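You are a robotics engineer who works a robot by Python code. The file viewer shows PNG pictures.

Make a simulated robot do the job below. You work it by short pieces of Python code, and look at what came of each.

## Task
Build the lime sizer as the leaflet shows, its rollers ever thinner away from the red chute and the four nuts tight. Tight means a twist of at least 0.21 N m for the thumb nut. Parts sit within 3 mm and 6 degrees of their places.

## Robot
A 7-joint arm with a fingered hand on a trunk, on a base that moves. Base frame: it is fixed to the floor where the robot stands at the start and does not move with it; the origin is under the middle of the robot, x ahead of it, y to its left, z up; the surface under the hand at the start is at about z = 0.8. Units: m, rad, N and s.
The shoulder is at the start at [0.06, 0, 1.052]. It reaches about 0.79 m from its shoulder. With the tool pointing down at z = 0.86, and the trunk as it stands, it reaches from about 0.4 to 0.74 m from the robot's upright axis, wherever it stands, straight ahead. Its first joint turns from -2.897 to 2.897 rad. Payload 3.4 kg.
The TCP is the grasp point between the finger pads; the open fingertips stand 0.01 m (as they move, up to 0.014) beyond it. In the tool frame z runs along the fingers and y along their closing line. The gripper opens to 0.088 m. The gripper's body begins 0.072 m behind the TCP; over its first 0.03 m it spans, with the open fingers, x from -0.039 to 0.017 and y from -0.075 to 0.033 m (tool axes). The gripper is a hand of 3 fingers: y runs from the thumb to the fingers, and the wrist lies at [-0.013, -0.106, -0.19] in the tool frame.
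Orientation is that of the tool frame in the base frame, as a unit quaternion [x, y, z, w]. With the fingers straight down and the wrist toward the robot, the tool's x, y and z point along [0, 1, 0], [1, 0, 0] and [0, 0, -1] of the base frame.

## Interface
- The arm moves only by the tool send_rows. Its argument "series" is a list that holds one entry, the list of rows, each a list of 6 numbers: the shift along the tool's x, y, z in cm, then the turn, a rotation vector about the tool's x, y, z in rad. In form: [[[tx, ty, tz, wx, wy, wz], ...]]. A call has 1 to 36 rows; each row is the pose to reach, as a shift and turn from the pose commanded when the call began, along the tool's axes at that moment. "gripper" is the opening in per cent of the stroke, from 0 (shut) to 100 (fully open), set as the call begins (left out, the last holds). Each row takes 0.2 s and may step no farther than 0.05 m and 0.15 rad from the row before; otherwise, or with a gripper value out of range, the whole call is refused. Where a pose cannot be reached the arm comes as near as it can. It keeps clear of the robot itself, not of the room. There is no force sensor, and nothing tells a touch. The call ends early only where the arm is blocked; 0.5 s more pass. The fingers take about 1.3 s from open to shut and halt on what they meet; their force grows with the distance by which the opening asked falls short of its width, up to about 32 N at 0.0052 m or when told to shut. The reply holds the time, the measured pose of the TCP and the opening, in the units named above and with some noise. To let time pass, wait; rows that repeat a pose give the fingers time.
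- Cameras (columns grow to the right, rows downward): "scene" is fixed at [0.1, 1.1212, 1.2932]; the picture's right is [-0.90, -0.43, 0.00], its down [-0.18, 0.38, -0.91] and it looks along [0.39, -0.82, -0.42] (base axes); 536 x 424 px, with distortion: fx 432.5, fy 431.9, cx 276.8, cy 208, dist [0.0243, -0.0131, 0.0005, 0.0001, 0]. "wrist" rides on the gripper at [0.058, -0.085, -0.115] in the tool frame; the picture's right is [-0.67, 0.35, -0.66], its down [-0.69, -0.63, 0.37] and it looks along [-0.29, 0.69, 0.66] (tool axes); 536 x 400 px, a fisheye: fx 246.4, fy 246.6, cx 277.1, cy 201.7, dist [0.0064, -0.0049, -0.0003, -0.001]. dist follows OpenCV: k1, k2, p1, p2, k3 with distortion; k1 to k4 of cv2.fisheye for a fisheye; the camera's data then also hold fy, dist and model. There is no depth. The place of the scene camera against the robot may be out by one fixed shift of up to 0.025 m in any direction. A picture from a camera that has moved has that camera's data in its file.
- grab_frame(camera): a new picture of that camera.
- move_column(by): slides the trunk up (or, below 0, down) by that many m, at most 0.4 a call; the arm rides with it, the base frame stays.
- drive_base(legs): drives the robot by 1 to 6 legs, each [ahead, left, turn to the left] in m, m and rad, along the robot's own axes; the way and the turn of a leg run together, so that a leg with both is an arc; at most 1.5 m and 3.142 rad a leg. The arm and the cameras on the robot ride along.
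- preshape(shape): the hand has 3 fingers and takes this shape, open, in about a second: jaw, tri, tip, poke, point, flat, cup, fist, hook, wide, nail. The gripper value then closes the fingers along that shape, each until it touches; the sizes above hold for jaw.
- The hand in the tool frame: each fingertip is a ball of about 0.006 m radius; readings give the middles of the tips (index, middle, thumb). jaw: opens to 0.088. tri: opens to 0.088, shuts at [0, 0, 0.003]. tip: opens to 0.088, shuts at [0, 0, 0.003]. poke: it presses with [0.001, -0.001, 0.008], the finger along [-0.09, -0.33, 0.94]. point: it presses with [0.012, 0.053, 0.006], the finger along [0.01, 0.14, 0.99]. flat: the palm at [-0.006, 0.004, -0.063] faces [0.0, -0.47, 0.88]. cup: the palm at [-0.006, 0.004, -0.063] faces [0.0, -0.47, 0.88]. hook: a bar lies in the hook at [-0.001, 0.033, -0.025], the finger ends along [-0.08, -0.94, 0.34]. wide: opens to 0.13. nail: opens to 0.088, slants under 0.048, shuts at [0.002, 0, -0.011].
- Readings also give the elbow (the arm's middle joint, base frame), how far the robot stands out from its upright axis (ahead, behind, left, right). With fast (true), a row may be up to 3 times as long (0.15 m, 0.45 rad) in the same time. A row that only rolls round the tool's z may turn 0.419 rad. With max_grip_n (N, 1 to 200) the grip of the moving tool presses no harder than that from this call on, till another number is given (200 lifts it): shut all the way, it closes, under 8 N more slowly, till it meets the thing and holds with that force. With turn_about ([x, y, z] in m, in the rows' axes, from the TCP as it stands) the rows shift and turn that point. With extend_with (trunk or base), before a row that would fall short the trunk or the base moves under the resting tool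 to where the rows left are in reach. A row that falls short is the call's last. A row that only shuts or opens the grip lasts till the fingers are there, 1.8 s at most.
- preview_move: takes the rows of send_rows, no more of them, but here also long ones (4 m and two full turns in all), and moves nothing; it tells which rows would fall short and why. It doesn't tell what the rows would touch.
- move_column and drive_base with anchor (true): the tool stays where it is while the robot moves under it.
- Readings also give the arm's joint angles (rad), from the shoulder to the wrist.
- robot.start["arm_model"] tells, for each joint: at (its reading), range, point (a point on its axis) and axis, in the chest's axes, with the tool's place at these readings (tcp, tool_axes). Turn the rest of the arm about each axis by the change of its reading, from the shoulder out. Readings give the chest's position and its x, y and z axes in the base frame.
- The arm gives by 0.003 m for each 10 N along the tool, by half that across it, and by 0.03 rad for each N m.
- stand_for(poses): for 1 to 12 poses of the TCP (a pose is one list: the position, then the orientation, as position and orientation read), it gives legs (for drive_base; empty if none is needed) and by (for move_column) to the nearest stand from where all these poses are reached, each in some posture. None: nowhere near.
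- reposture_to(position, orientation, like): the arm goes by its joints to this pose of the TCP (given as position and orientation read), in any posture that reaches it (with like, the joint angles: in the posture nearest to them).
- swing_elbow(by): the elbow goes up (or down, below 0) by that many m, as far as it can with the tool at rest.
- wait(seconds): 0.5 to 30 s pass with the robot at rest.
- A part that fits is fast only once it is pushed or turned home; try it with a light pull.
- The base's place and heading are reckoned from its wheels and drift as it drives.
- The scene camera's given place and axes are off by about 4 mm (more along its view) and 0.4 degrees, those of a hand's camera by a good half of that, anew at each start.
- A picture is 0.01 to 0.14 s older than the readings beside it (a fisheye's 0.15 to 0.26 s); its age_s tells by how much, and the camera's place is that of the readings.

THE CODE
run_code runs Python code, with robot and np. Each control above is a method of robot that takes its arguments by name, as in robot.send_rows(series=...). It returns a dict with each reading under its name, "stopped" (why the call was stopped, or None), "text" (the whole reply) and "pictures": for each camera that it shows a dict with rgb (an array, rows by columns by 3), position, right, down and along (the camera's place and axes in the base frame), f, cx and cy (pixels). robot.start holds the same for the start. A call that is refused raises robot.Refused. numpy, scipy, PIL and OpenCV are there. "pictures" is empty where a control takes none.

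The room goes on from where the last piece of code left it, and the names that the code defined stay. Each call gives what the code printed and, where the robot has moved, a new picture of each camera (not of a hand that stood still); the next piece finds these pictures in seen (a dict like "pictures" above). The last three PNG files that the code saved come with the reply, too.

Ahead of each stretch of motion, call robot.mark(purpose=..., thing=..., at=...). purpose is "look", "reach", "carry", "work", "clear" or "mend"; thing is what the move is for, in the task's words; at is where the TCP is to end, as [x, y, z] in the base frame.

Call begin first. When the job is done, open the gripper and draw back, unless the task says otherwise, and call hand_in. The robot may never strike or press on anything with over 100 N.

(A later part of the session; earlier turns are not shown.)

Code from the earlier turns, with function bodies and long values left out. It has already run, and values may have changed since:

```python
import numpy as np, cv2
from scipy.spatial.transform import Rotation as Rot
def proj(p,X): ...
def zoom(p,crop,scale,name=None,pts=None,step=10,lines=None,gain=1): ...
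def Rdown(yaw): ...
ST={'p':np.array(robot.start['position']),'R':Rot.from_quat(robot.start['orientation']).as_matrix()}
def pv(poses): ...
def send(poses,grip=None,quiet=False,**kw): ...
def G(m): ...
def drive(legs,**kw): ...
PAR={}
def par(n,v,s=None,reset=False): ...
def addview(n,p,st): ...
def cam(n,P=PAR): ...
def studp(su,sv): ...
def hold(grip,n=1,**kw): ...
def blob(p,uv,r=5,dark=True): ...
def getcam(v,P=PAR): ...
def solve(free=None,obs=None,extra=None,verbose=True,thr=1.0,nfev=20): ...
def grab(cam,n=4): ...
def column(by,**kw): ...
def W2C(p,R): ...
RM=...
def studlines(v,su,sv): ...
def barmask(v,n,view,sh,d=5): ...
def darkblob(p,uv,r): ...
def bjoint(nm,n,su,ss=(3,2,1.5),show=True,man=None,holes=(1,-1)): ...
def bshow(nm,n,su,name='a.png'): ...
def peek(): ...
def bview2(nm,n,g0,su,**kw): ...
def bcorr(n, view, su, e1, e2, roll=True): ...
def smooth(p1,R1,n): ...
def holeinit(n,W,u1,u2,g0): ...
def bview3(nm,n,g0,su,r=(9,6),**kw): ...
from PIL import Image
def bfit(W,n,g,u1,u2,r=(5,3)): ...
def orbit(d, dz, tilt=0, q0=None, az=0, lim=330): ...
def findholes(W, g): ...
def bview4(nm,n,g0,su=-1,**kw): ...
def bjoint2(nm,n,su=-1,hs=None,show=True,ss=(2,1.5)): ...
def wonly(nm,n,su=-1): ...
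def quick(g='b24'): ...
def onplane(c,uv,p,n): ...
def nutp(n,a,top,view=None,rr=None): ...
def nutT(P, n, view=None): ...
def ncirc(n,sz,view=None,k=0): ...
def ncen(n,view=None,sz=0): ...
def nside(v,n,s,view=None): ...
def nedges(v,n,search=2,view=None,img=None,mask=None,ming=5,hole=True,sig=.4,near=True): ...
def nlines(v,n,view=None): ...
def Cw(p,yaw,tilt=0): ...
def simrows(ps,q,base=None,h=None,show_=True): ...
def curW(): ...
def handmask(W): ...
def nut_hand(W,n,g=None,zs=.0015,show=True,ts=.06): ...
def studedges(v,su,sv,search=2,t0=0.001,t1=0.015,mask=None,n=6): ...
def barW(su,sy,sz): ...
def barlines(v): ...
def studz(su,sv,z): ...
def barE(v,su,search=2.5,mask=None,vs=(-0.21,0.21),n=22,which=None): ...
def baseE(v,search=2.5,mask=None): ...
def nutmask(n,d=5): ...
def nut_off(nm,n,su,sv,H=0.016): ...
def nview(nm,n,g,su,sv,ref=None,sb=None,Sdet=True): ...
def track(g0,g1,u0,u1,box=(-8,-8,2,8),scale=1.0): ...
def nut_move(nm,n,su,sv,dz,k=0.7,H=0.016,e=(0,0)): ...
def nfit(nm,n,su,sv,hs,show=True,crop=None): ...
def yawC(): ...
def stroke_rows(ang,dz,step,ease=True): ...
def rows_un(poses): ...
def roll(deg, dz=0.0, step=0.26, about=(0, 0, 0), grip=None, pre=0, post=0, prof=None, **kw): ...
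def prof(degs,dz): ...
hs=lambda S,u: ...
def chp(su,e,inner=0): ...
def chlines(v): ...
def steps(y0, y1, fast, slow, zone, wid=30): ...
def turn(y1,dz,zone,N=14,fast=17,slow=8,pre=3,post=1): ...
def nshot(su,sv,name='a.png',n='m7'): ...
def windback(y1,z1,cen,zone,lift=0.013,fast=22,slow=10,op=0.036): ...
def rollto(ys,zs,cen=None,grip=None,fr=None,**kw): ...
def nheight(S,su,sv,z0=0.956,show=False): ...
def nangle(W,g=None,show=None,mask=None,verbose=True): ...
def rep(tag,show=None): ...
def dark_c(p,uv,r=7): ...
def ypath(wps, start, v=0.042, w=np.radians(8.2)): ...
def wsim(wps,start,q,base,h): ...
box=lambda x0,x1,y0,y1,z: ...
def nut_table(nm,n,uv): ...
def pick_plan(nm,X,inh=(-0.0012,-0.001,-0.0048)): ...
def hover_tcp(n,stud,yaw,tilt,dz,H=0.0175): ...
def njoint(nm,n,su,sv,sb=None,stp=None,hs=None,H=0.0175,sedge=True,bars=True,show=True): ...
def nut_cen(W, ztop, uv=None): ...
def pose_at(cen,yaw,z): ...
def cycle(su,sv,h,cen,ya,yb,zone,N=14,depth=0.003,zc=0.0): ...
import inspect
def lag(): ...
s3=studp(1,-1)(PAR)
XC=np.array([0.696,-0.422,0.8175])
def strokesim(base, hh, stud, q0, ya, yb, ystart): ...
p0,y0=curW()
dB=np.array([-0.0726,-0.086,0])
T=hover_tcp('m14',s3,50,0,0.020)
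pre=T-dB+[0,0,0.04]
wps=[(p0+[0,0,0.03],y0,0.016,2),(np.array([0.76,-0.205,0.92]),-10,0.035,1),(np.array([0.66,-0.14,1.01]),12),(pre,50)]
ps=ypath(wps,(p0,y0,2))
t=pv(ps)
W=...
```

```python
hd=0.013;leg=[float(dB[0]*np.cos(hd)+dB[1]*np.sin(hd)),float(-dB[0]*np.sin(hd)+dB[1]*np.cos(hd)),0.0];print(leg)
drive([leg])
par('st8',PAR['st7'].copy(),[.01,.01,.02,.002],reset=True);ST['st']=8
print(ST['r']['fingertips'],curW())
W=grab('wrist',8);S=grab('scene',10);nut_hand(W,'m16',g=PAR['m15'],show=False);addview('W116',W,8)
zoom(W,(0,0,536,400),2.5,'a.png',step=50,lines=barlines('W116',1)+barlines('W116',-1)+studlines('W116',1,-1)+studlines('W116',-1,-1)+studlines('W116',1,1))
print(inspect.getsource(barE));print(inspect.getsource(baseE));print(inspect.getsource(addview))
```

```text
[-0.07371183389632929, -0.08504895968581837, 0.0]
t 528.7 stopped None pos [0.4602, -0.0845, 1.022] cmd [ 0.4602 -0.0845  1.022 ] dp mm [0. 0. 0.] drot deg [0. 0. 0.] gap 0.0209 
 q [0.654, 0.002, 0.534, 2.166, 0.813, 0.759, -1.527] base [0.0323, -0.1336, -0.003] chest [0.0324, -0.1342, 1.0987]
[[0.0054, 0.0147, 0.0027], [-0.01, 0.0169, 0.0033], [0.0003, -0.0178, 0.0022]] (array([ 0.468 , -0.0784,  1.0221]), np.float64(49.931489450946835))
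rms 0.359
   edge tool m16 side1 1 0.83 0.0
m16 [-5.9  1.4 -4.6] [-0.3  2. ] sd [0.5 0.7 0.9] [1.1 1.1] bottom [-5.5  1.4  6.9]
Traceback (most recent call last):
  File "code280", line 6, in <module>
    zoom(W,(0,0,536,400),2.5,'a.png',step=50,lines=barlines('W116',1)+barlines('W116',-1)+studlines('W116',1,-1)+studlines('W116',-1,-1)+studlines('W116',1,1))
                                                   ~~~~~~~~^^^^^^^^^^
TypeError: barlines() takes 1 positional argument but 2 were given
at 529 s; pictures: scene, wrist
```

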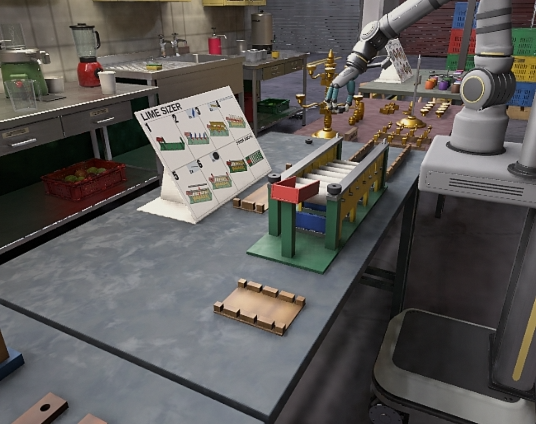

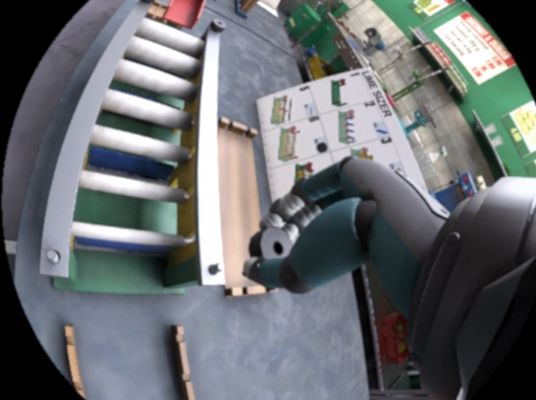

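```python
L=barlines('W116')+studlines('W116',1,-1)+studlines('W116',-1,-1)+studlines('W116',1,1)
zoom(W,(20,0,290,310),4,'a.png',step=20,lines=L)
zoom(W,(190,245,240,295),16,'b.png',step=5,lines=L,gain=1.1)
```

```text
at 529 s; pictures: a.png, b.png
```

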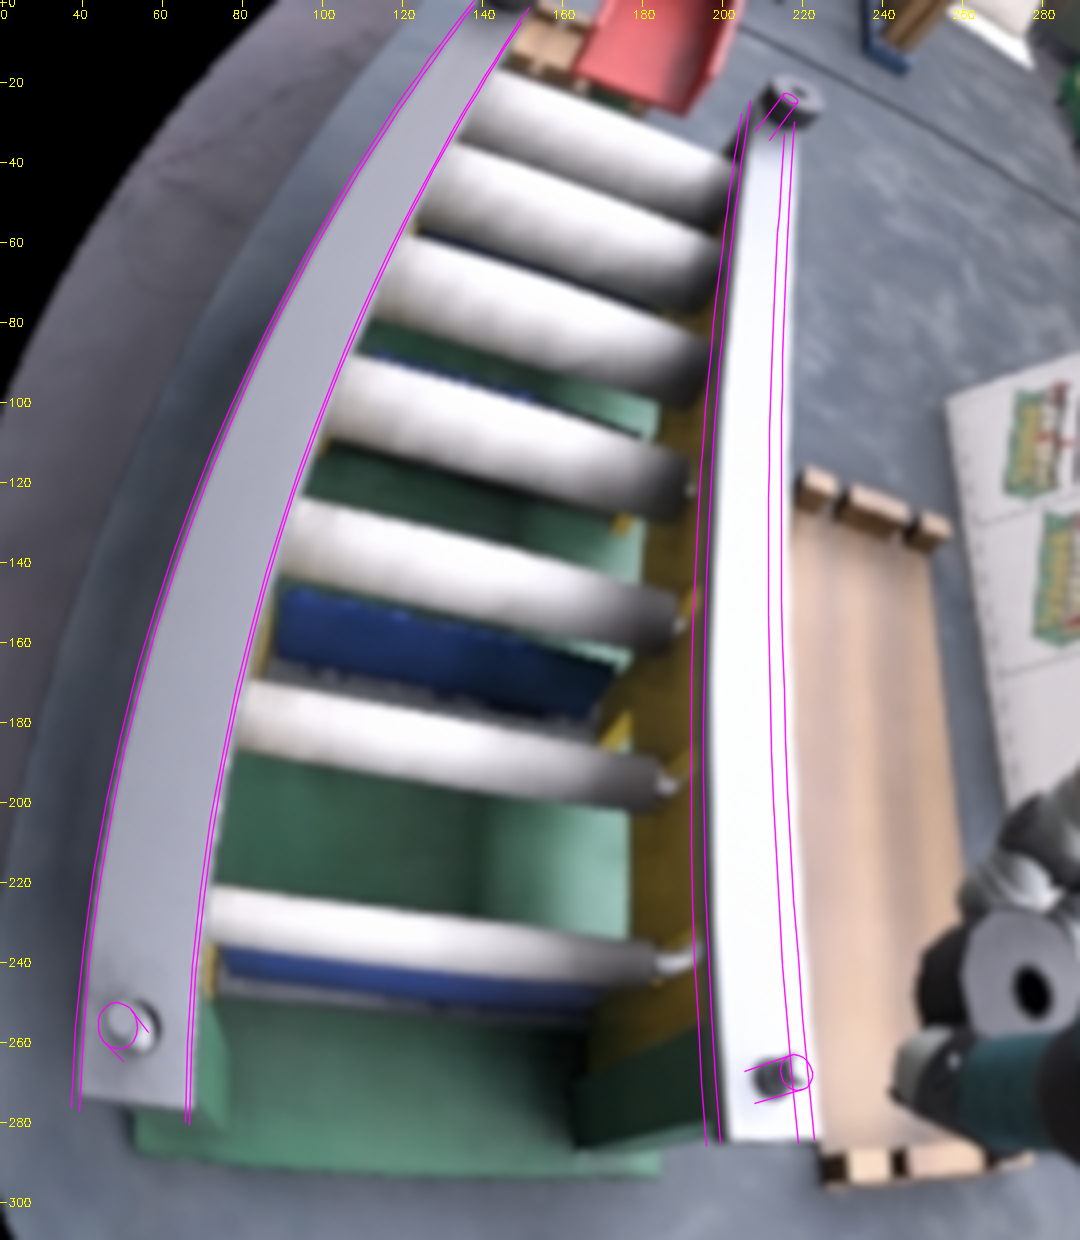

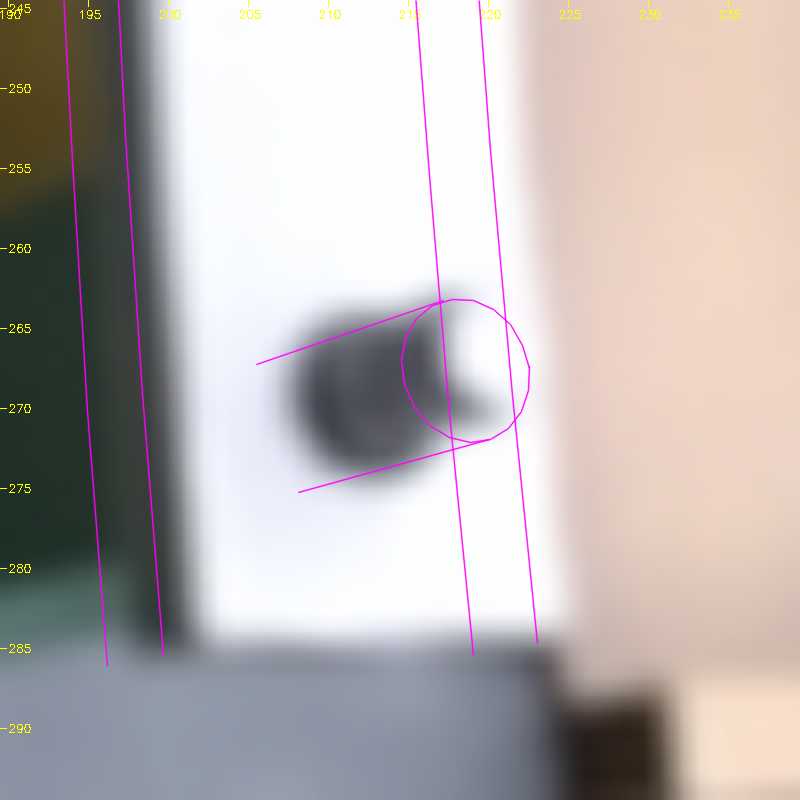

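```python
nm='W116'
u1=blob(W,(219.5,23.2),2) if False else np.array([219.4,23.0])
base=[(nm,studp(1,-1),np.array([220.9,266.3]),.6,'st'),(nm,studz(1,-1,0.9348),np.array([212.4,269.0]),.5,'sb'),(nm,studz(-1,-1,0.9348),np.array([53.6,256.0]),.8,'sb2'),(nm,studz(1,1,0.9535),u1,.6,'n1')]
solve(['st8','v_'+nm],base,[],verbose=True)
for s_ in(2.5,1.5):solve(['st8','v_'+nm],base+barE(nm,1,s_,RM)+barE(nm,-1,s_,RM)+baseE(nm,s_,RM),[],verbose=s_==1.5)
print(PAR['st8'],PAR['st7'],PAR['v_'+nm])
L=barlines(nm)+studlines(nm,1,-1)+studlines(nm,-1,-1)+studlines(nm,1,1)
Image.fromarray(np.hstack([zoom(W,(190,245,240,295),12,None,step=5,lines=L),zoom(W,(30,232,80,282),12,None,step=5,lines=L),zoom(W,(195,0,245,50),12,None,step=5,lines=L)])).save('a.png')
nut_off(nm,'m16',1,-1,0.0175)
```

```text
rms 0.472
   W116 sb2 [ 53.6 256. ] [0.  1.2]
rms 0.382
   W116 sb2 [ 53.6 256. ] [0.2 1.3]
   edge W116 base side 1 0.78 0.0
[ 0.0015  0.0041  0.022  -0.0014] [0.0039 0.0053 0.0182 0.0001] [-0.     -0.     -0.0001 -0.0001 -0.0003  0.    ]
nut bottom vs stud top (u,v,z) mm [-1.   -0.16 58.05] tilt [-1.3  1.5]
at 529 s; pictures: a.png
```

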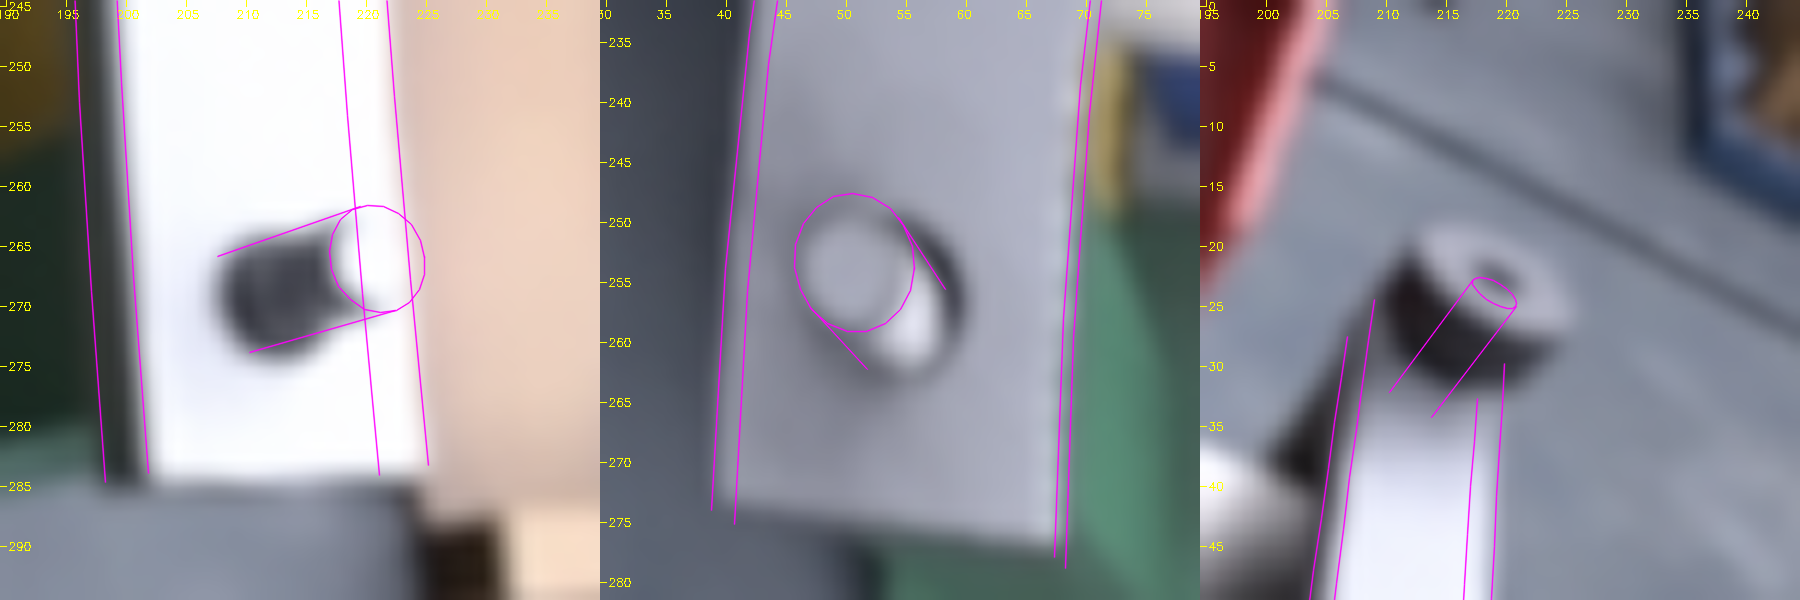

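```python
column(-0.042)
W,S=nview('W117','m17',PAR['m16'],1,-1,ref='W116')
u,v=proj(cam('SW117'),studp(1,-1)(PAR)).astype(int)
a=zoom(W,(215,205,305,295),9,None,step=10,lines=studlines('W117',1,-1),gain=1.0);b=zoom(S,(u-14,v-18,u+13,v+9),30,None,step=5,gain=1.3,lines=None)
Image.fromarray(np.hstack([a,b])).save('a.png');print(proj(cam('SW117'),ncen('m17','W117')(PAR)),proj(cam('SW117'),studp(1,-1)(PAR)),proj(cam('W117'),studp(1,-1)(PAR)),proj(cam('W117'),studz(1,-1,0.9348)(PAR)))
```

```text
t 529.9 stopped None pos [0.4622, -0.084, 0.982] cmd [ 0.4602 -0.0845  0.98  ] dp mm [2.  0.5 2. ] drot deg [0. 0. 0.] gap 0.0209 
 q [0.66, 0.003, 0.539, 2.164, 0.812, 0.757, -1.525] base [0.0323, -0.1335, -0.003] chest [0.0331, -0.133, 1.0574]
[338.1712 121.3304] [337.5582 132.252 ] [248.3444 257.2226] [236.4212 261.1749]
at 530 s; pictures: scene, wrist, a.png
```

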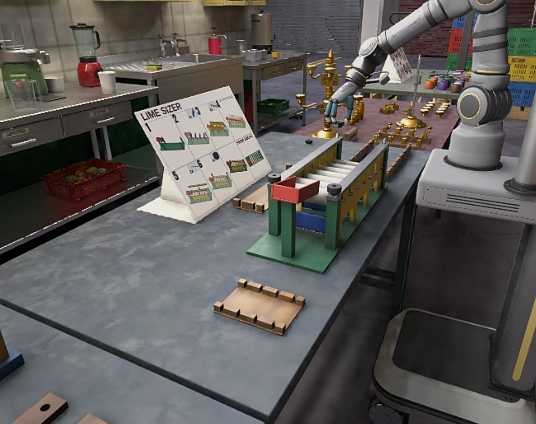

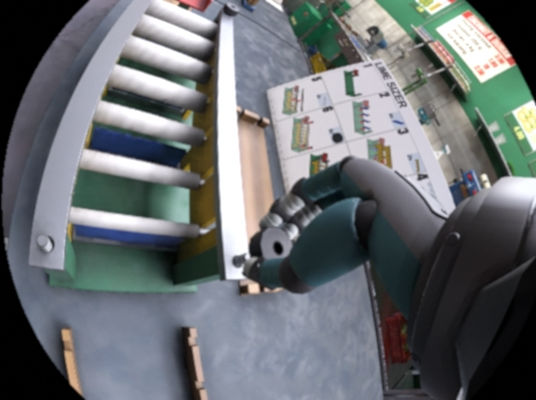

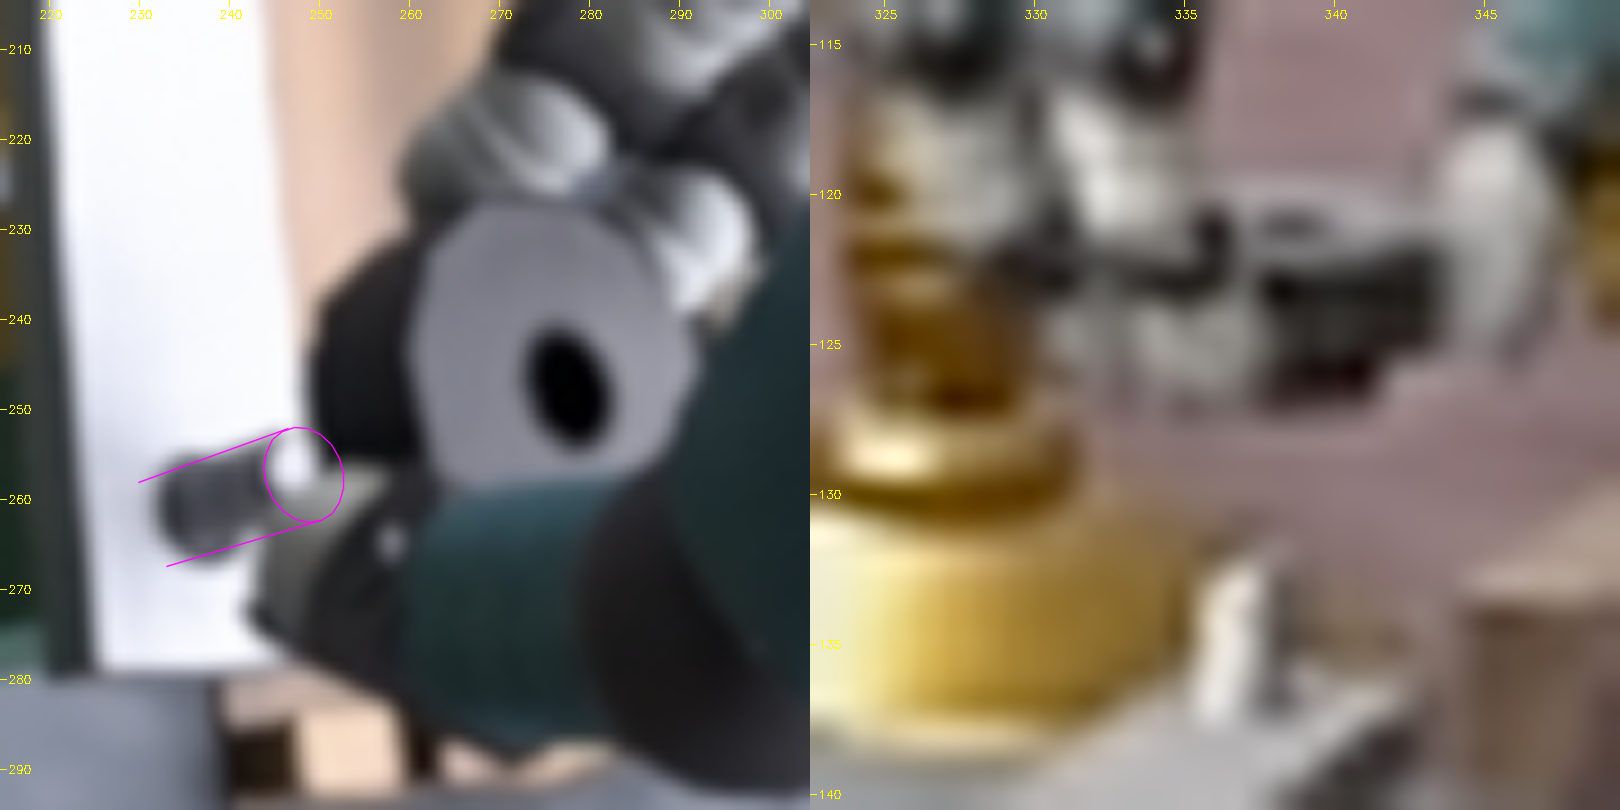

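```python
hs=blob(S,(338.6,121.1),1.5);print(hs)
d=njoint('W117','m17',1,-1,sb=(237.2,261.2),hs=(338.6,121.05),sedge=False)
```

```text
Traceback (most recent call last):
  File "code284", line 1, in <module>
    hs=blob(S,(338.6,121.1),1.5);print(hs)
  File "code15", line 10, in blob
    x0,y0=int(round(u))-r,int(round(v))-r;w=g[y0:y0+2*r+1,x0:x0+2*r+1];yy,xx=np.mgrid[y0:y0+2*r+1,x0:x0+2*r+1]
                                            ~^^^^^^^^^^^^^^^^^^^^^^^^^
TypeError: slice indices must be integers or None or have an __index__ method
at 530 s; pictures: none, as the robot has not moved
```

```python
d=njoint('W117','m17',1,-1,sb=(237.2,261.2),hs=(338.6,121.05),sedge=False)
```

```text
rms 3.711
   edge tool m17 side1 1 0.77 0.0
v [-0.0006  0.     -0.0002 -0.0001 -0.0001  0.0001] m17 [-5.6  1.  -5.1] [0.1 2. ]
nut bottom vs stud top (u,v,z) mm [-1.37 -0.15 15.52] tilt [-1.6  1.2]
at 530 s; pictures: a.png
```

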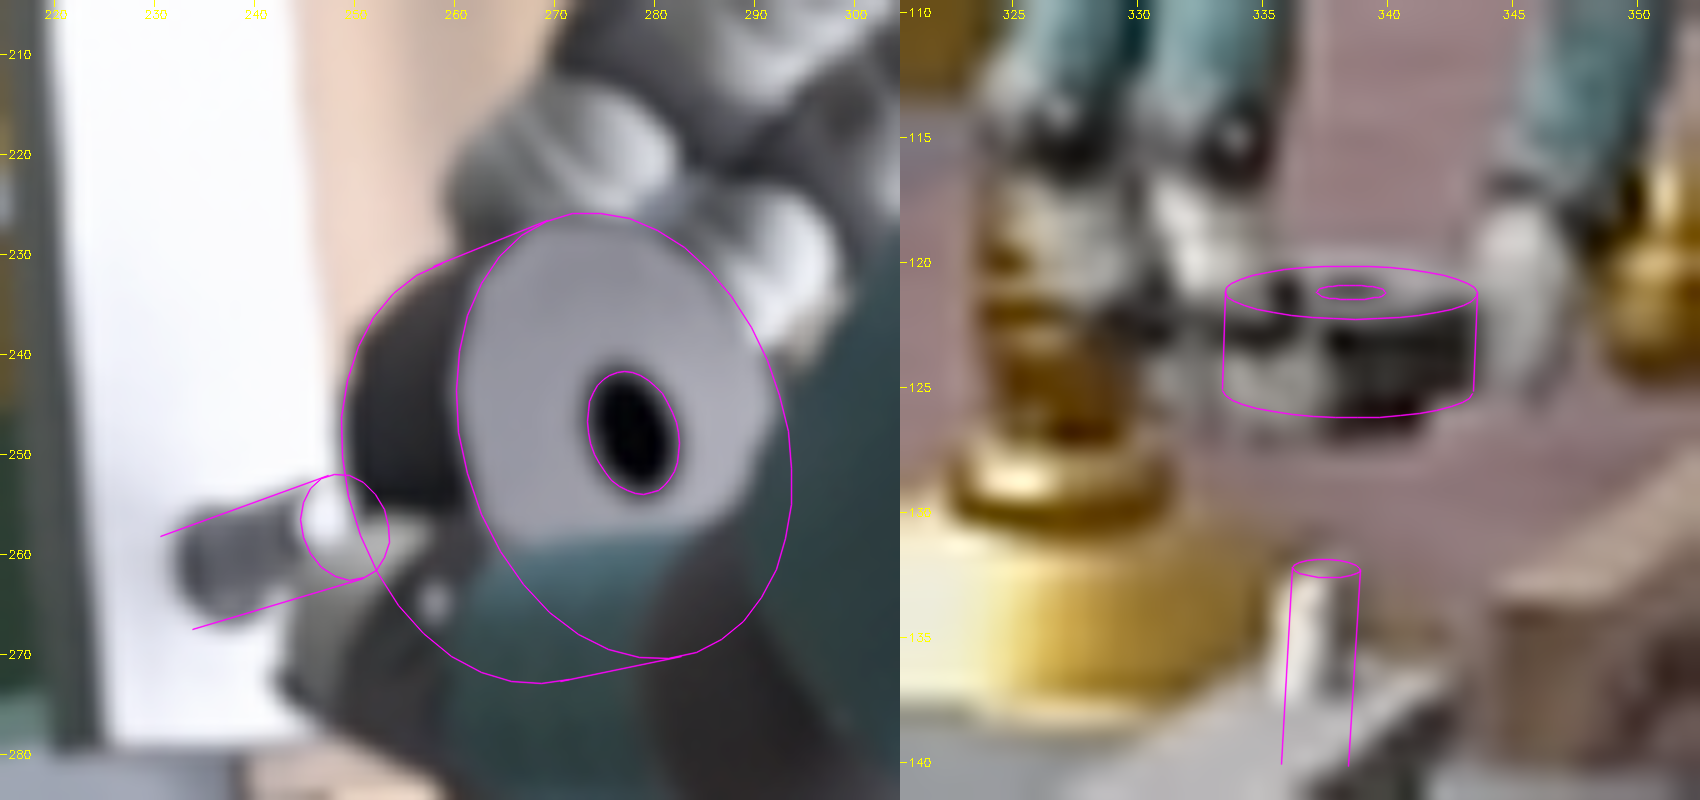

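```python
ST['p']=ST['p']+np.array([0,0,0])
p1,R1=nut_move('W117','m17',1,-1,0.003,k=0.7,H=0.0175,e=(0.0003,0));print(p1-ST['p'],np.degrees(Rot.from_matrix(ST['R'].T@R1).as_rotvec()))
robot.mark(purpose='carry',thing='third thumb nut',at=[float(x) for x in p1])
send(smooth(p1,R1,3))
W,S=nview('W118','m18',PAR['m17'],1,-1,ref='W117')
u,v=proj(cam('SW118'),studp(1,-1)(PAR)).astype(int)
a=zoom(W,(215,205,305,295),9,None,step=10,lines=studlines('W118',1,-1),gain=1.0);b=zoom(S,(u-14,v-18,u+13,v+9),30,None,step=5,gain=1.3,lines=None)
Image.fromarray(np.hstack([a,b])).save('a.png');print(proj(cam('SW118'),ncen('m18','W118')(PAR)),proj(cam('SW118'),studp(1,-1)(PAR)),proj(cam('W118'),studp(1,-1)(PAR)),proj(cam('W118'),studz(1,-1,0.9348)(PAR)))
```

```text
[ 0.0014  0.0003 -0.0126] [-0.045  -1.3787  0.0026]
t 531.5 stopped None pos [0.4629, -0.0847, 0.9689] cmd [ 0.4616 -0.0842  0.9674] dp mm [ 1.3 -0.5  1.5] drot deg [0.19 0.22 0.15] gap 0.0212 
 q [0.653, 0.021, 0.543, 2.192, 0.834, 0.703, -1.573] base [0.0323, -0.1336, -0.003] chest [0.0331, -0.133, 1.0574]
[338.3318 125.5386] [337.5582 132.252 ] [259.0614 251.7483] [245.433  256.0748]
at 532 s; pictures: scene, wrist, a.png
```

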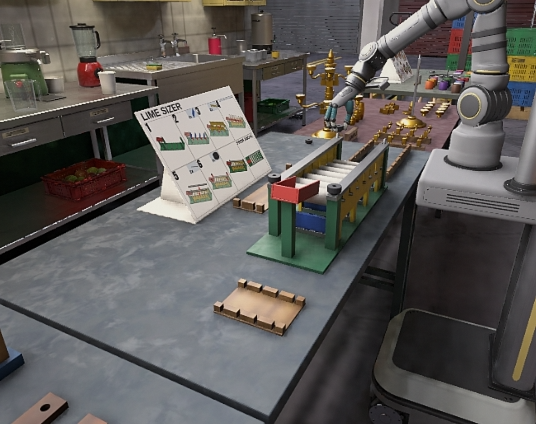

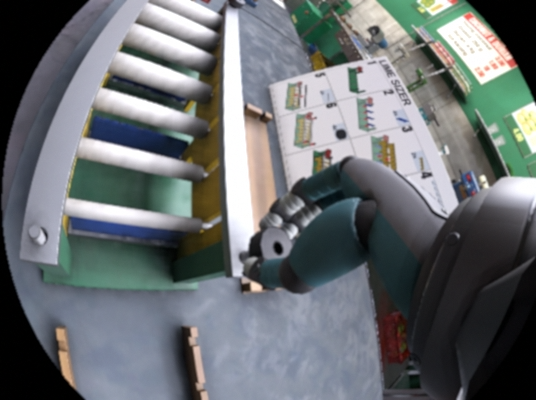

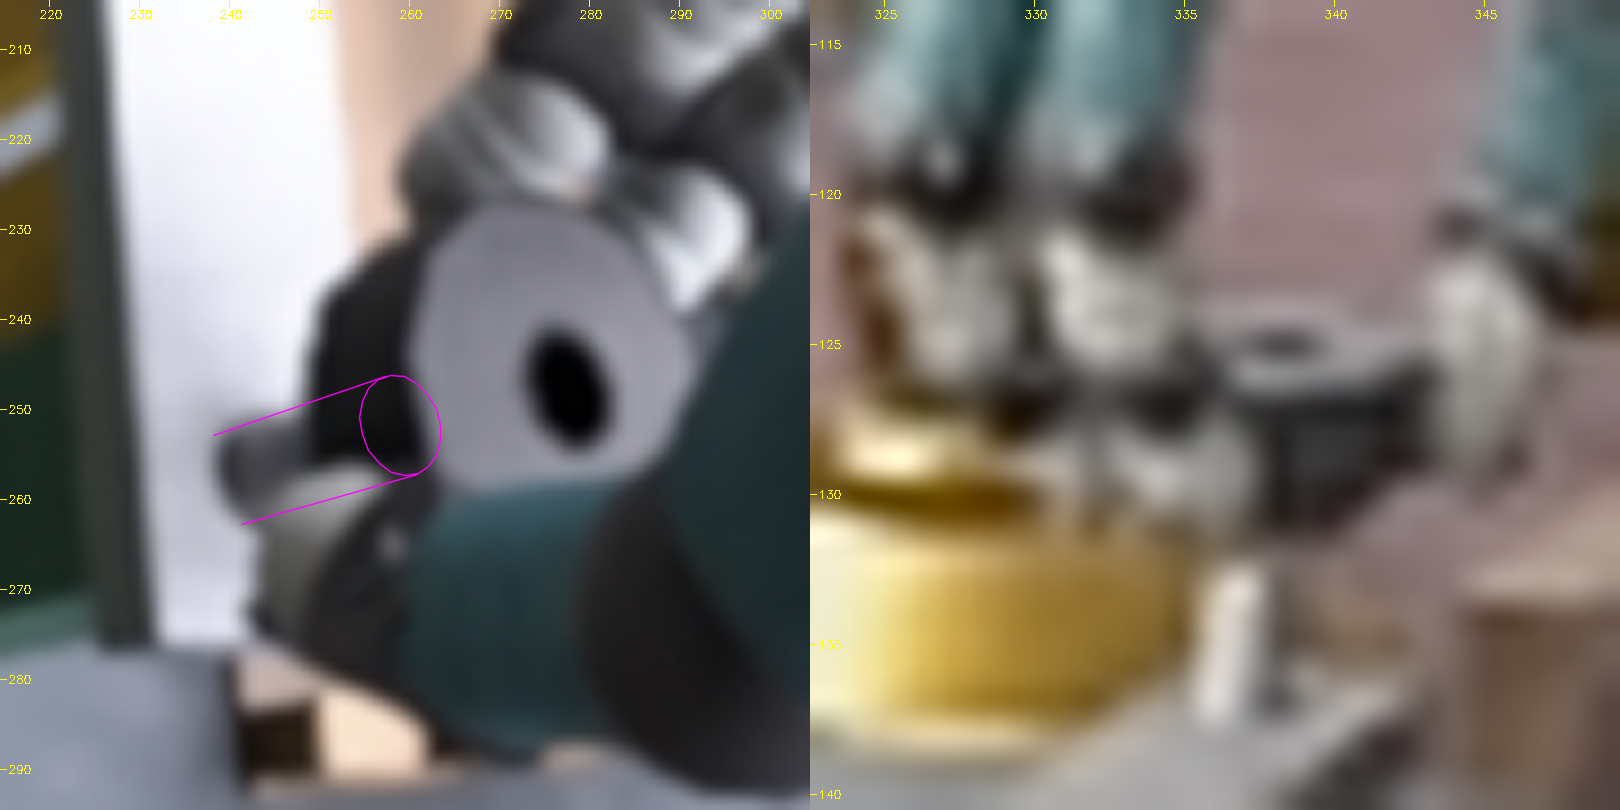

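```python
d=njoint('W118','m18',1,-1,sb=(244.2,256.4),hs=(338.15,125.05),sedge=False)
nm='W118';M=RM|nutmask('m18')
for o in barE(nm,1,2,M)+barE(nm,-1,2,M):
    r=((proj(getcam(nm),o[1](PAR))-o[2])*o[5]).sum(1);print(o[4],len(r),np.round(np.median(r),2),np.round(r.std(),2))
```

```text
rms 3.699
   edge tool m18 far 6 0.31 0.64
   edge tool m18 side1 2 0.46 0.61
   edge W118 base side 3 1.41 12.85
v [ 0.0003  0.0001  0.0001  0.0004 -0.0018 -0.0009] m18 [-5.5  0.6 -5.4] [0.1 2.7]
nut bottom vs stud top (u,v,z) mm [-0.39 -1.31  3.  ] tilt [-1.2  0.9]
bar1 -1 20 0.3 0.27
bar1 1 19 0.03 0.2
bar-1 -1 10 -1.07 0.33
bar-1 1 9 -1.4 0.37
at 532 s; pictures: a.png
```

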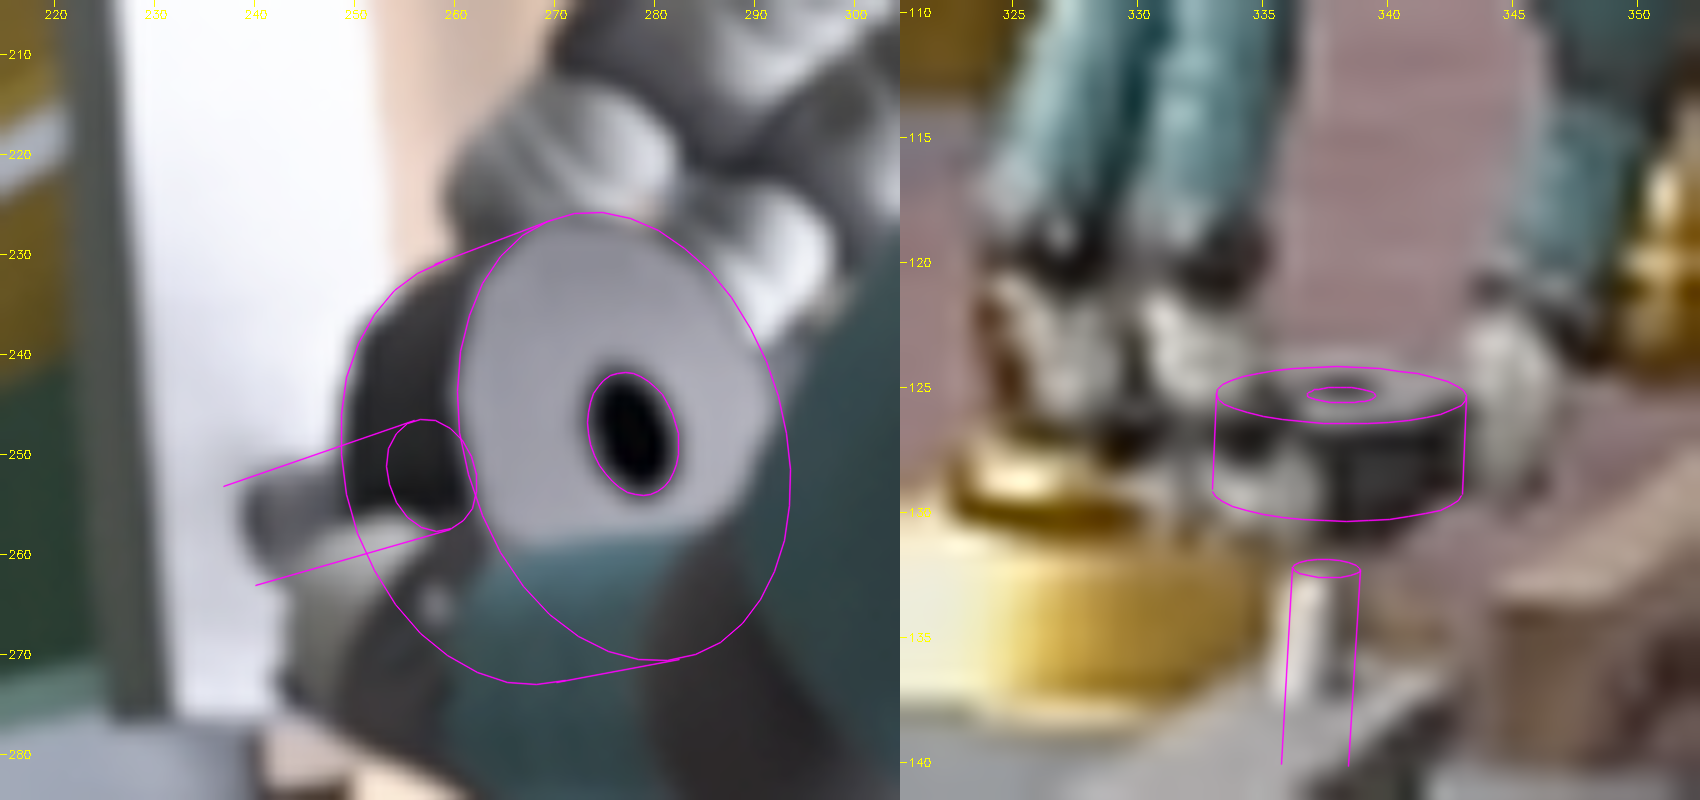

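```python
p1,R1=nut_move('W118','m18',1,-1,0.003,k=0.4,H=0.0175,e=(0.0003,0));p2=p1-[0,0,0.008]
robot.mark(purpose='carry',thing='third thumb nut',at=[float(x) for x in p2])
send([(p1,R1),(p1-[0,0,0.0015],R1),(p1-[0,0,0.004],R1),(p1-[0,0,0.0065],R1),(p2,R1)]);print(ST['r']['fingertips'])
W,S=nview('W119','m19',PAR['m18'],1,-1,ref='W118')
nut_hand(W,'m19',g=PAR['m18'],show=False)
u,v=proj(cam('SW119'),studp(1,-1)(PAR)).astype(int)
a=zoom(W,(215,205,305,295),9,None,step=10,lines=studlines('W119',1,-1)+nlines('tool','m18'),gain=1.0);b=zoom(S,(u-14,v-18,u+13,v+9),30,None,step=5,gain=1.3,lines=nlines('SW119','m18','W119'))
Image.fromarray(np.hstack([a,b])).save('a.png');nut_off('W119','m18',1,-1,0.0175)
```

```text
t 532.9 stopped None pos [0.4629, -0.0837, 0.96] cmd [ 0.4623 -0.0829  0.9593] dp mm [ 0.6 -0.8  0.7] drot deg [ 0.24 -0.19  0.01] gap 0.0212 
 q [0.648, 0.037, 0.546, 2.211, 0.859, 0.661, -1.611] base [0.0323, -0.1335, -0.003] chest [0.0331, -0.133, 1.0574]
[[0.0054, 0.0147, 0.0027], [-0.01, 0.0169, 0.0033], [-0.0005, -0.0189, 0.0024]]
rms 0.412
m19 [-5.9  1.1 -4.7] [-0.3  3.2] sd [0.5 0.7 0.9] [1.1 1. ] bottom [-5.2  1.2  6.8]
nut bottom vs stud top (u,v,z) mm [ 1.96  1.19 -5.15] tilt [-0.5  0.6]
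at 533 s; pictures: scene, wrist, a.png
```

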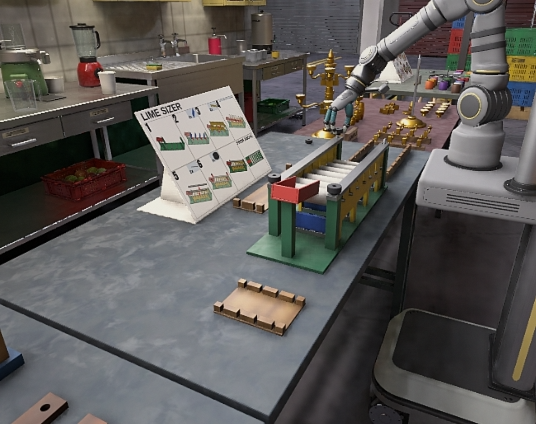

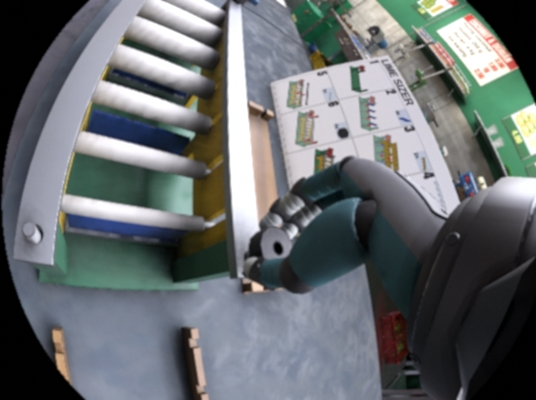

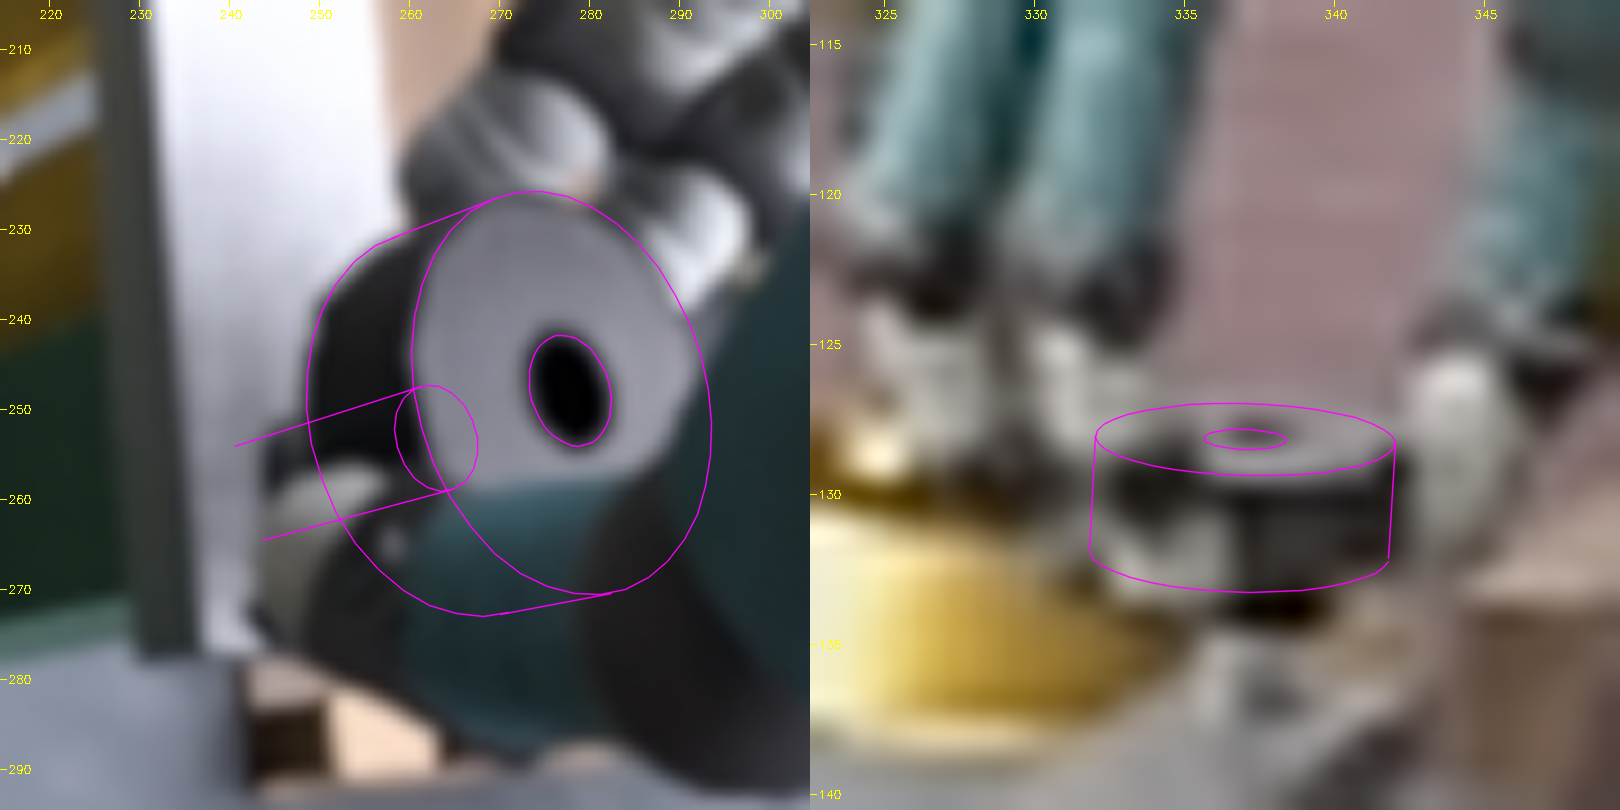

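```python
p1=ST['p'].copy();R1=ST['R']
robot.mark(purpose='carry',thing='third thumb nut',at=[float(x) for x in p1-[0,0,0.007]])
send([(p1-[0,0,d],R1) for d in(0.002,0.0048,0.007)]);print(ST['r']['fingertips'])
W,S=nview('W120','m20',PAR['m18'],1,-1,ref='W118')
nut_hand(W,'m20',g=PAR['m18'],show=False)
u,v=proj(cam('SW120'),studp(1,-1)(PAR)).astype(int)
a=zoom(W,(215,205,305,295),9,None,step=10,lines=nlines('tool','m18'),gain=1.0);b=zoom(S,(u-14,v-18,u+13,v+9),30,None,step=5,gain=1.3,lines=nlines('SW120','m18','W120'))
Image.fromarray(np.hstack([a,b])).save('a.png');nut_off('W120','m18',1,-1,0.0175);print(nheight(S,1,-1,0.958))
print(ST['mp']+ST['mR']@PAR['m20'][:3],W2C(s3,np.eye(3))[0])
```

```text
t 534.0 stopped None pos [0.4636, -0.0827, 0.9526] cmd [ 0.4623 -0.0829  0.9523] dp mm [1.3 0.2 0.3] drot deg [ 0.28 -0.08  0.01] gap 0.0226 
 q [0.642, 0.059, 0.548, 2.217, 0.871, 0.637, -1.63] base [0.0323, -0.1335, -0.003] chest [0.0326, -0.1329, 1.0574]
[[0.0052, 0.0145, 0.0032], [-0.0087, 0.0165, 0.0028], [-0.0005, -0.0189, 0.0024]]
rms 0.39
   edge tool m20 side1 1 1.01 0.0
m20 [-5.4  0.1 -5.5] [-0.8  2.5] sd [0.5 0.7 0.9] [1.1 1.1] bottom [-4.9  0.2  6. ]
nut bottom vs stud top (u,v,z) mm [  2.53   1.32 -11.58] tilt [-0.4  0.7]
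6.1560394601785084
[ 0.4676 -0.0861  0.9583] [ 0.4658 -0.0866  0.9526]
at 534 s; pictures: scene, wrist, a.png
```

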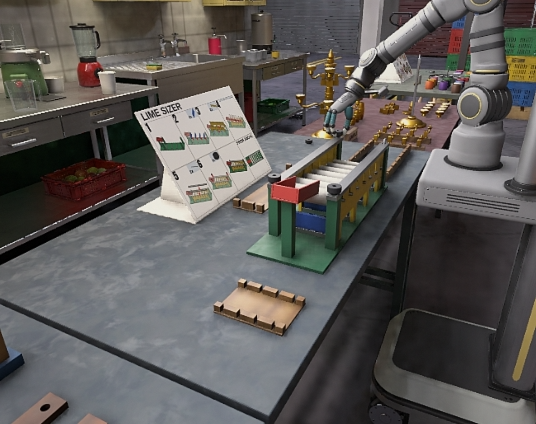

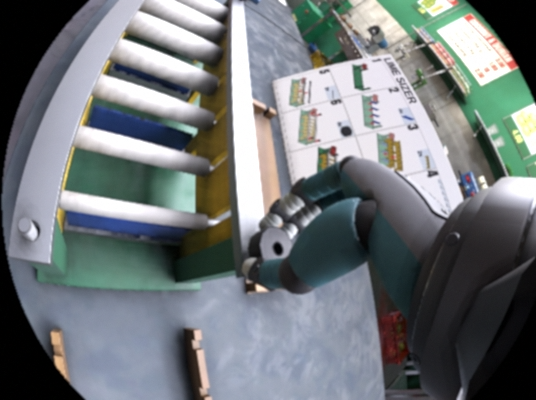

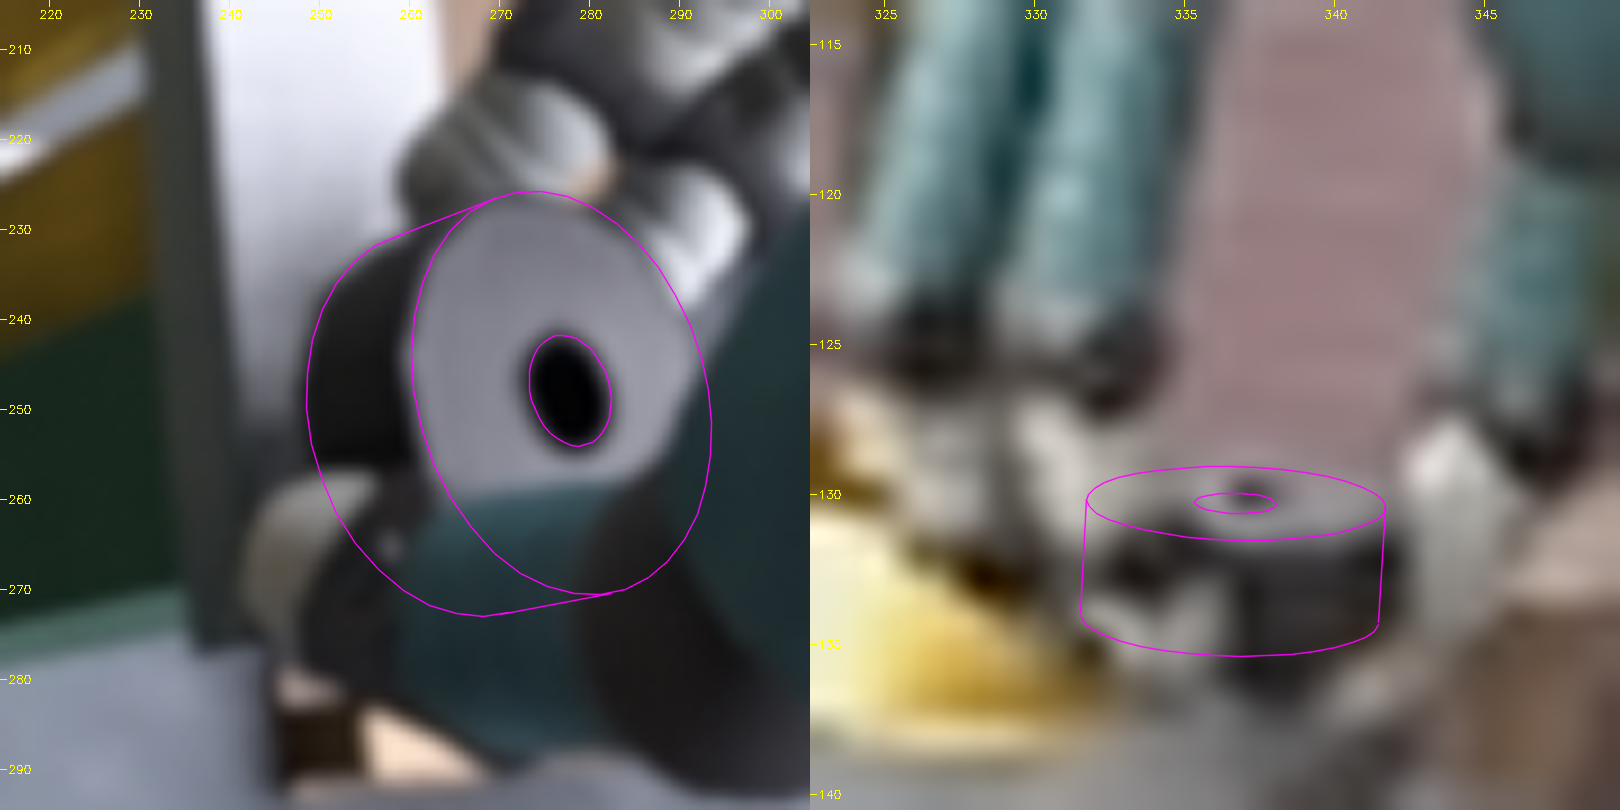

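```python
cen=np.array([0.4665,-0.0863]);zg=0.9550;y0=yawC();print(y0)
robot.mark(purpose='work',thing='third thumb nut',at=[float(cen[0]),float(cen[1]),zg])
pA,RA=pose_at(cen,y0+6,zg+0.013);p0,R0=ST['p'].copy(),ST['R']
w=Rot.from_matrix(RA@R0.T).as_rotvec()
send([(p0+[0,0,0.0003],R0),(p0+(pA-p0)*[.4,.4,.45],Rot.from_rotvec(.2*w).as_matrix()@R0),(pA,RA)],G(0.038))
ST['yaw']=y0+6
ys=np.r_[np.linspace(y0+6,168,7)[1:],176,180,180];zs=np.r_[[zg+0.013]*6,zg+0.009,zg+0.0026,zg]
rollto(ys,zs,cen,fr=np.ones(9))
W,a=rep('wb');W,S=nshot(1,-1);print(nheight(S,1,-1,0.958),nut_cen(W,0.958))
```

```text
48.885279697211
t 536.0 stopped None pos [0.4682, -0.0865, 0.9671] cmd [ 0.4669 -0.0851  0.968 ] dp mm [ 1.3 -1.4 -0.9] drot deg [ 0.11 -0.03 -0.05] gap 0.0378 
 q [0.649, 0.103, 0.531, 2.114, 0.78, 0.775, -1.62] base [0.0323, -0.1335, -0.003] chest [0.0331, -0.1329, 1.0574]
t 538.1 stopped None pos [0.4662, -0.0863, 0.9537] cmd [ 0.4653 -0.0866  0.955 ] dp mm [ 0.9  0.3 -1.3] drot deg [0.24 0.08 0.24] gap 0.0378 
 q [0.309, 0.761, 0.672, 1.337, -0.237, 1.81, -2.773] base [0.0323, -0.1335, -0.003] chest [0.0335, -0.133, 1.0574]
[[0.0046, 0.0254, 0.0037], [-0.0094, 0.0252, 0.0022], [0.0002, -0.026, 0.0023]]
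wb yaw 180.0 dp tool [-0.3 -0.9  1.3] drot tool [-0.08 -0.24 -0.24]
centre [ 0.4  0.7 -4. ] phase in hand 12.2 amp 0.17 sd 0.6 n 102 | world cw angle mod 30: 11.9
5.718819283601406 [ 0.4658 -0.087   0.958 ]
at 538 s; pictures: scene, wrist, a.png
```

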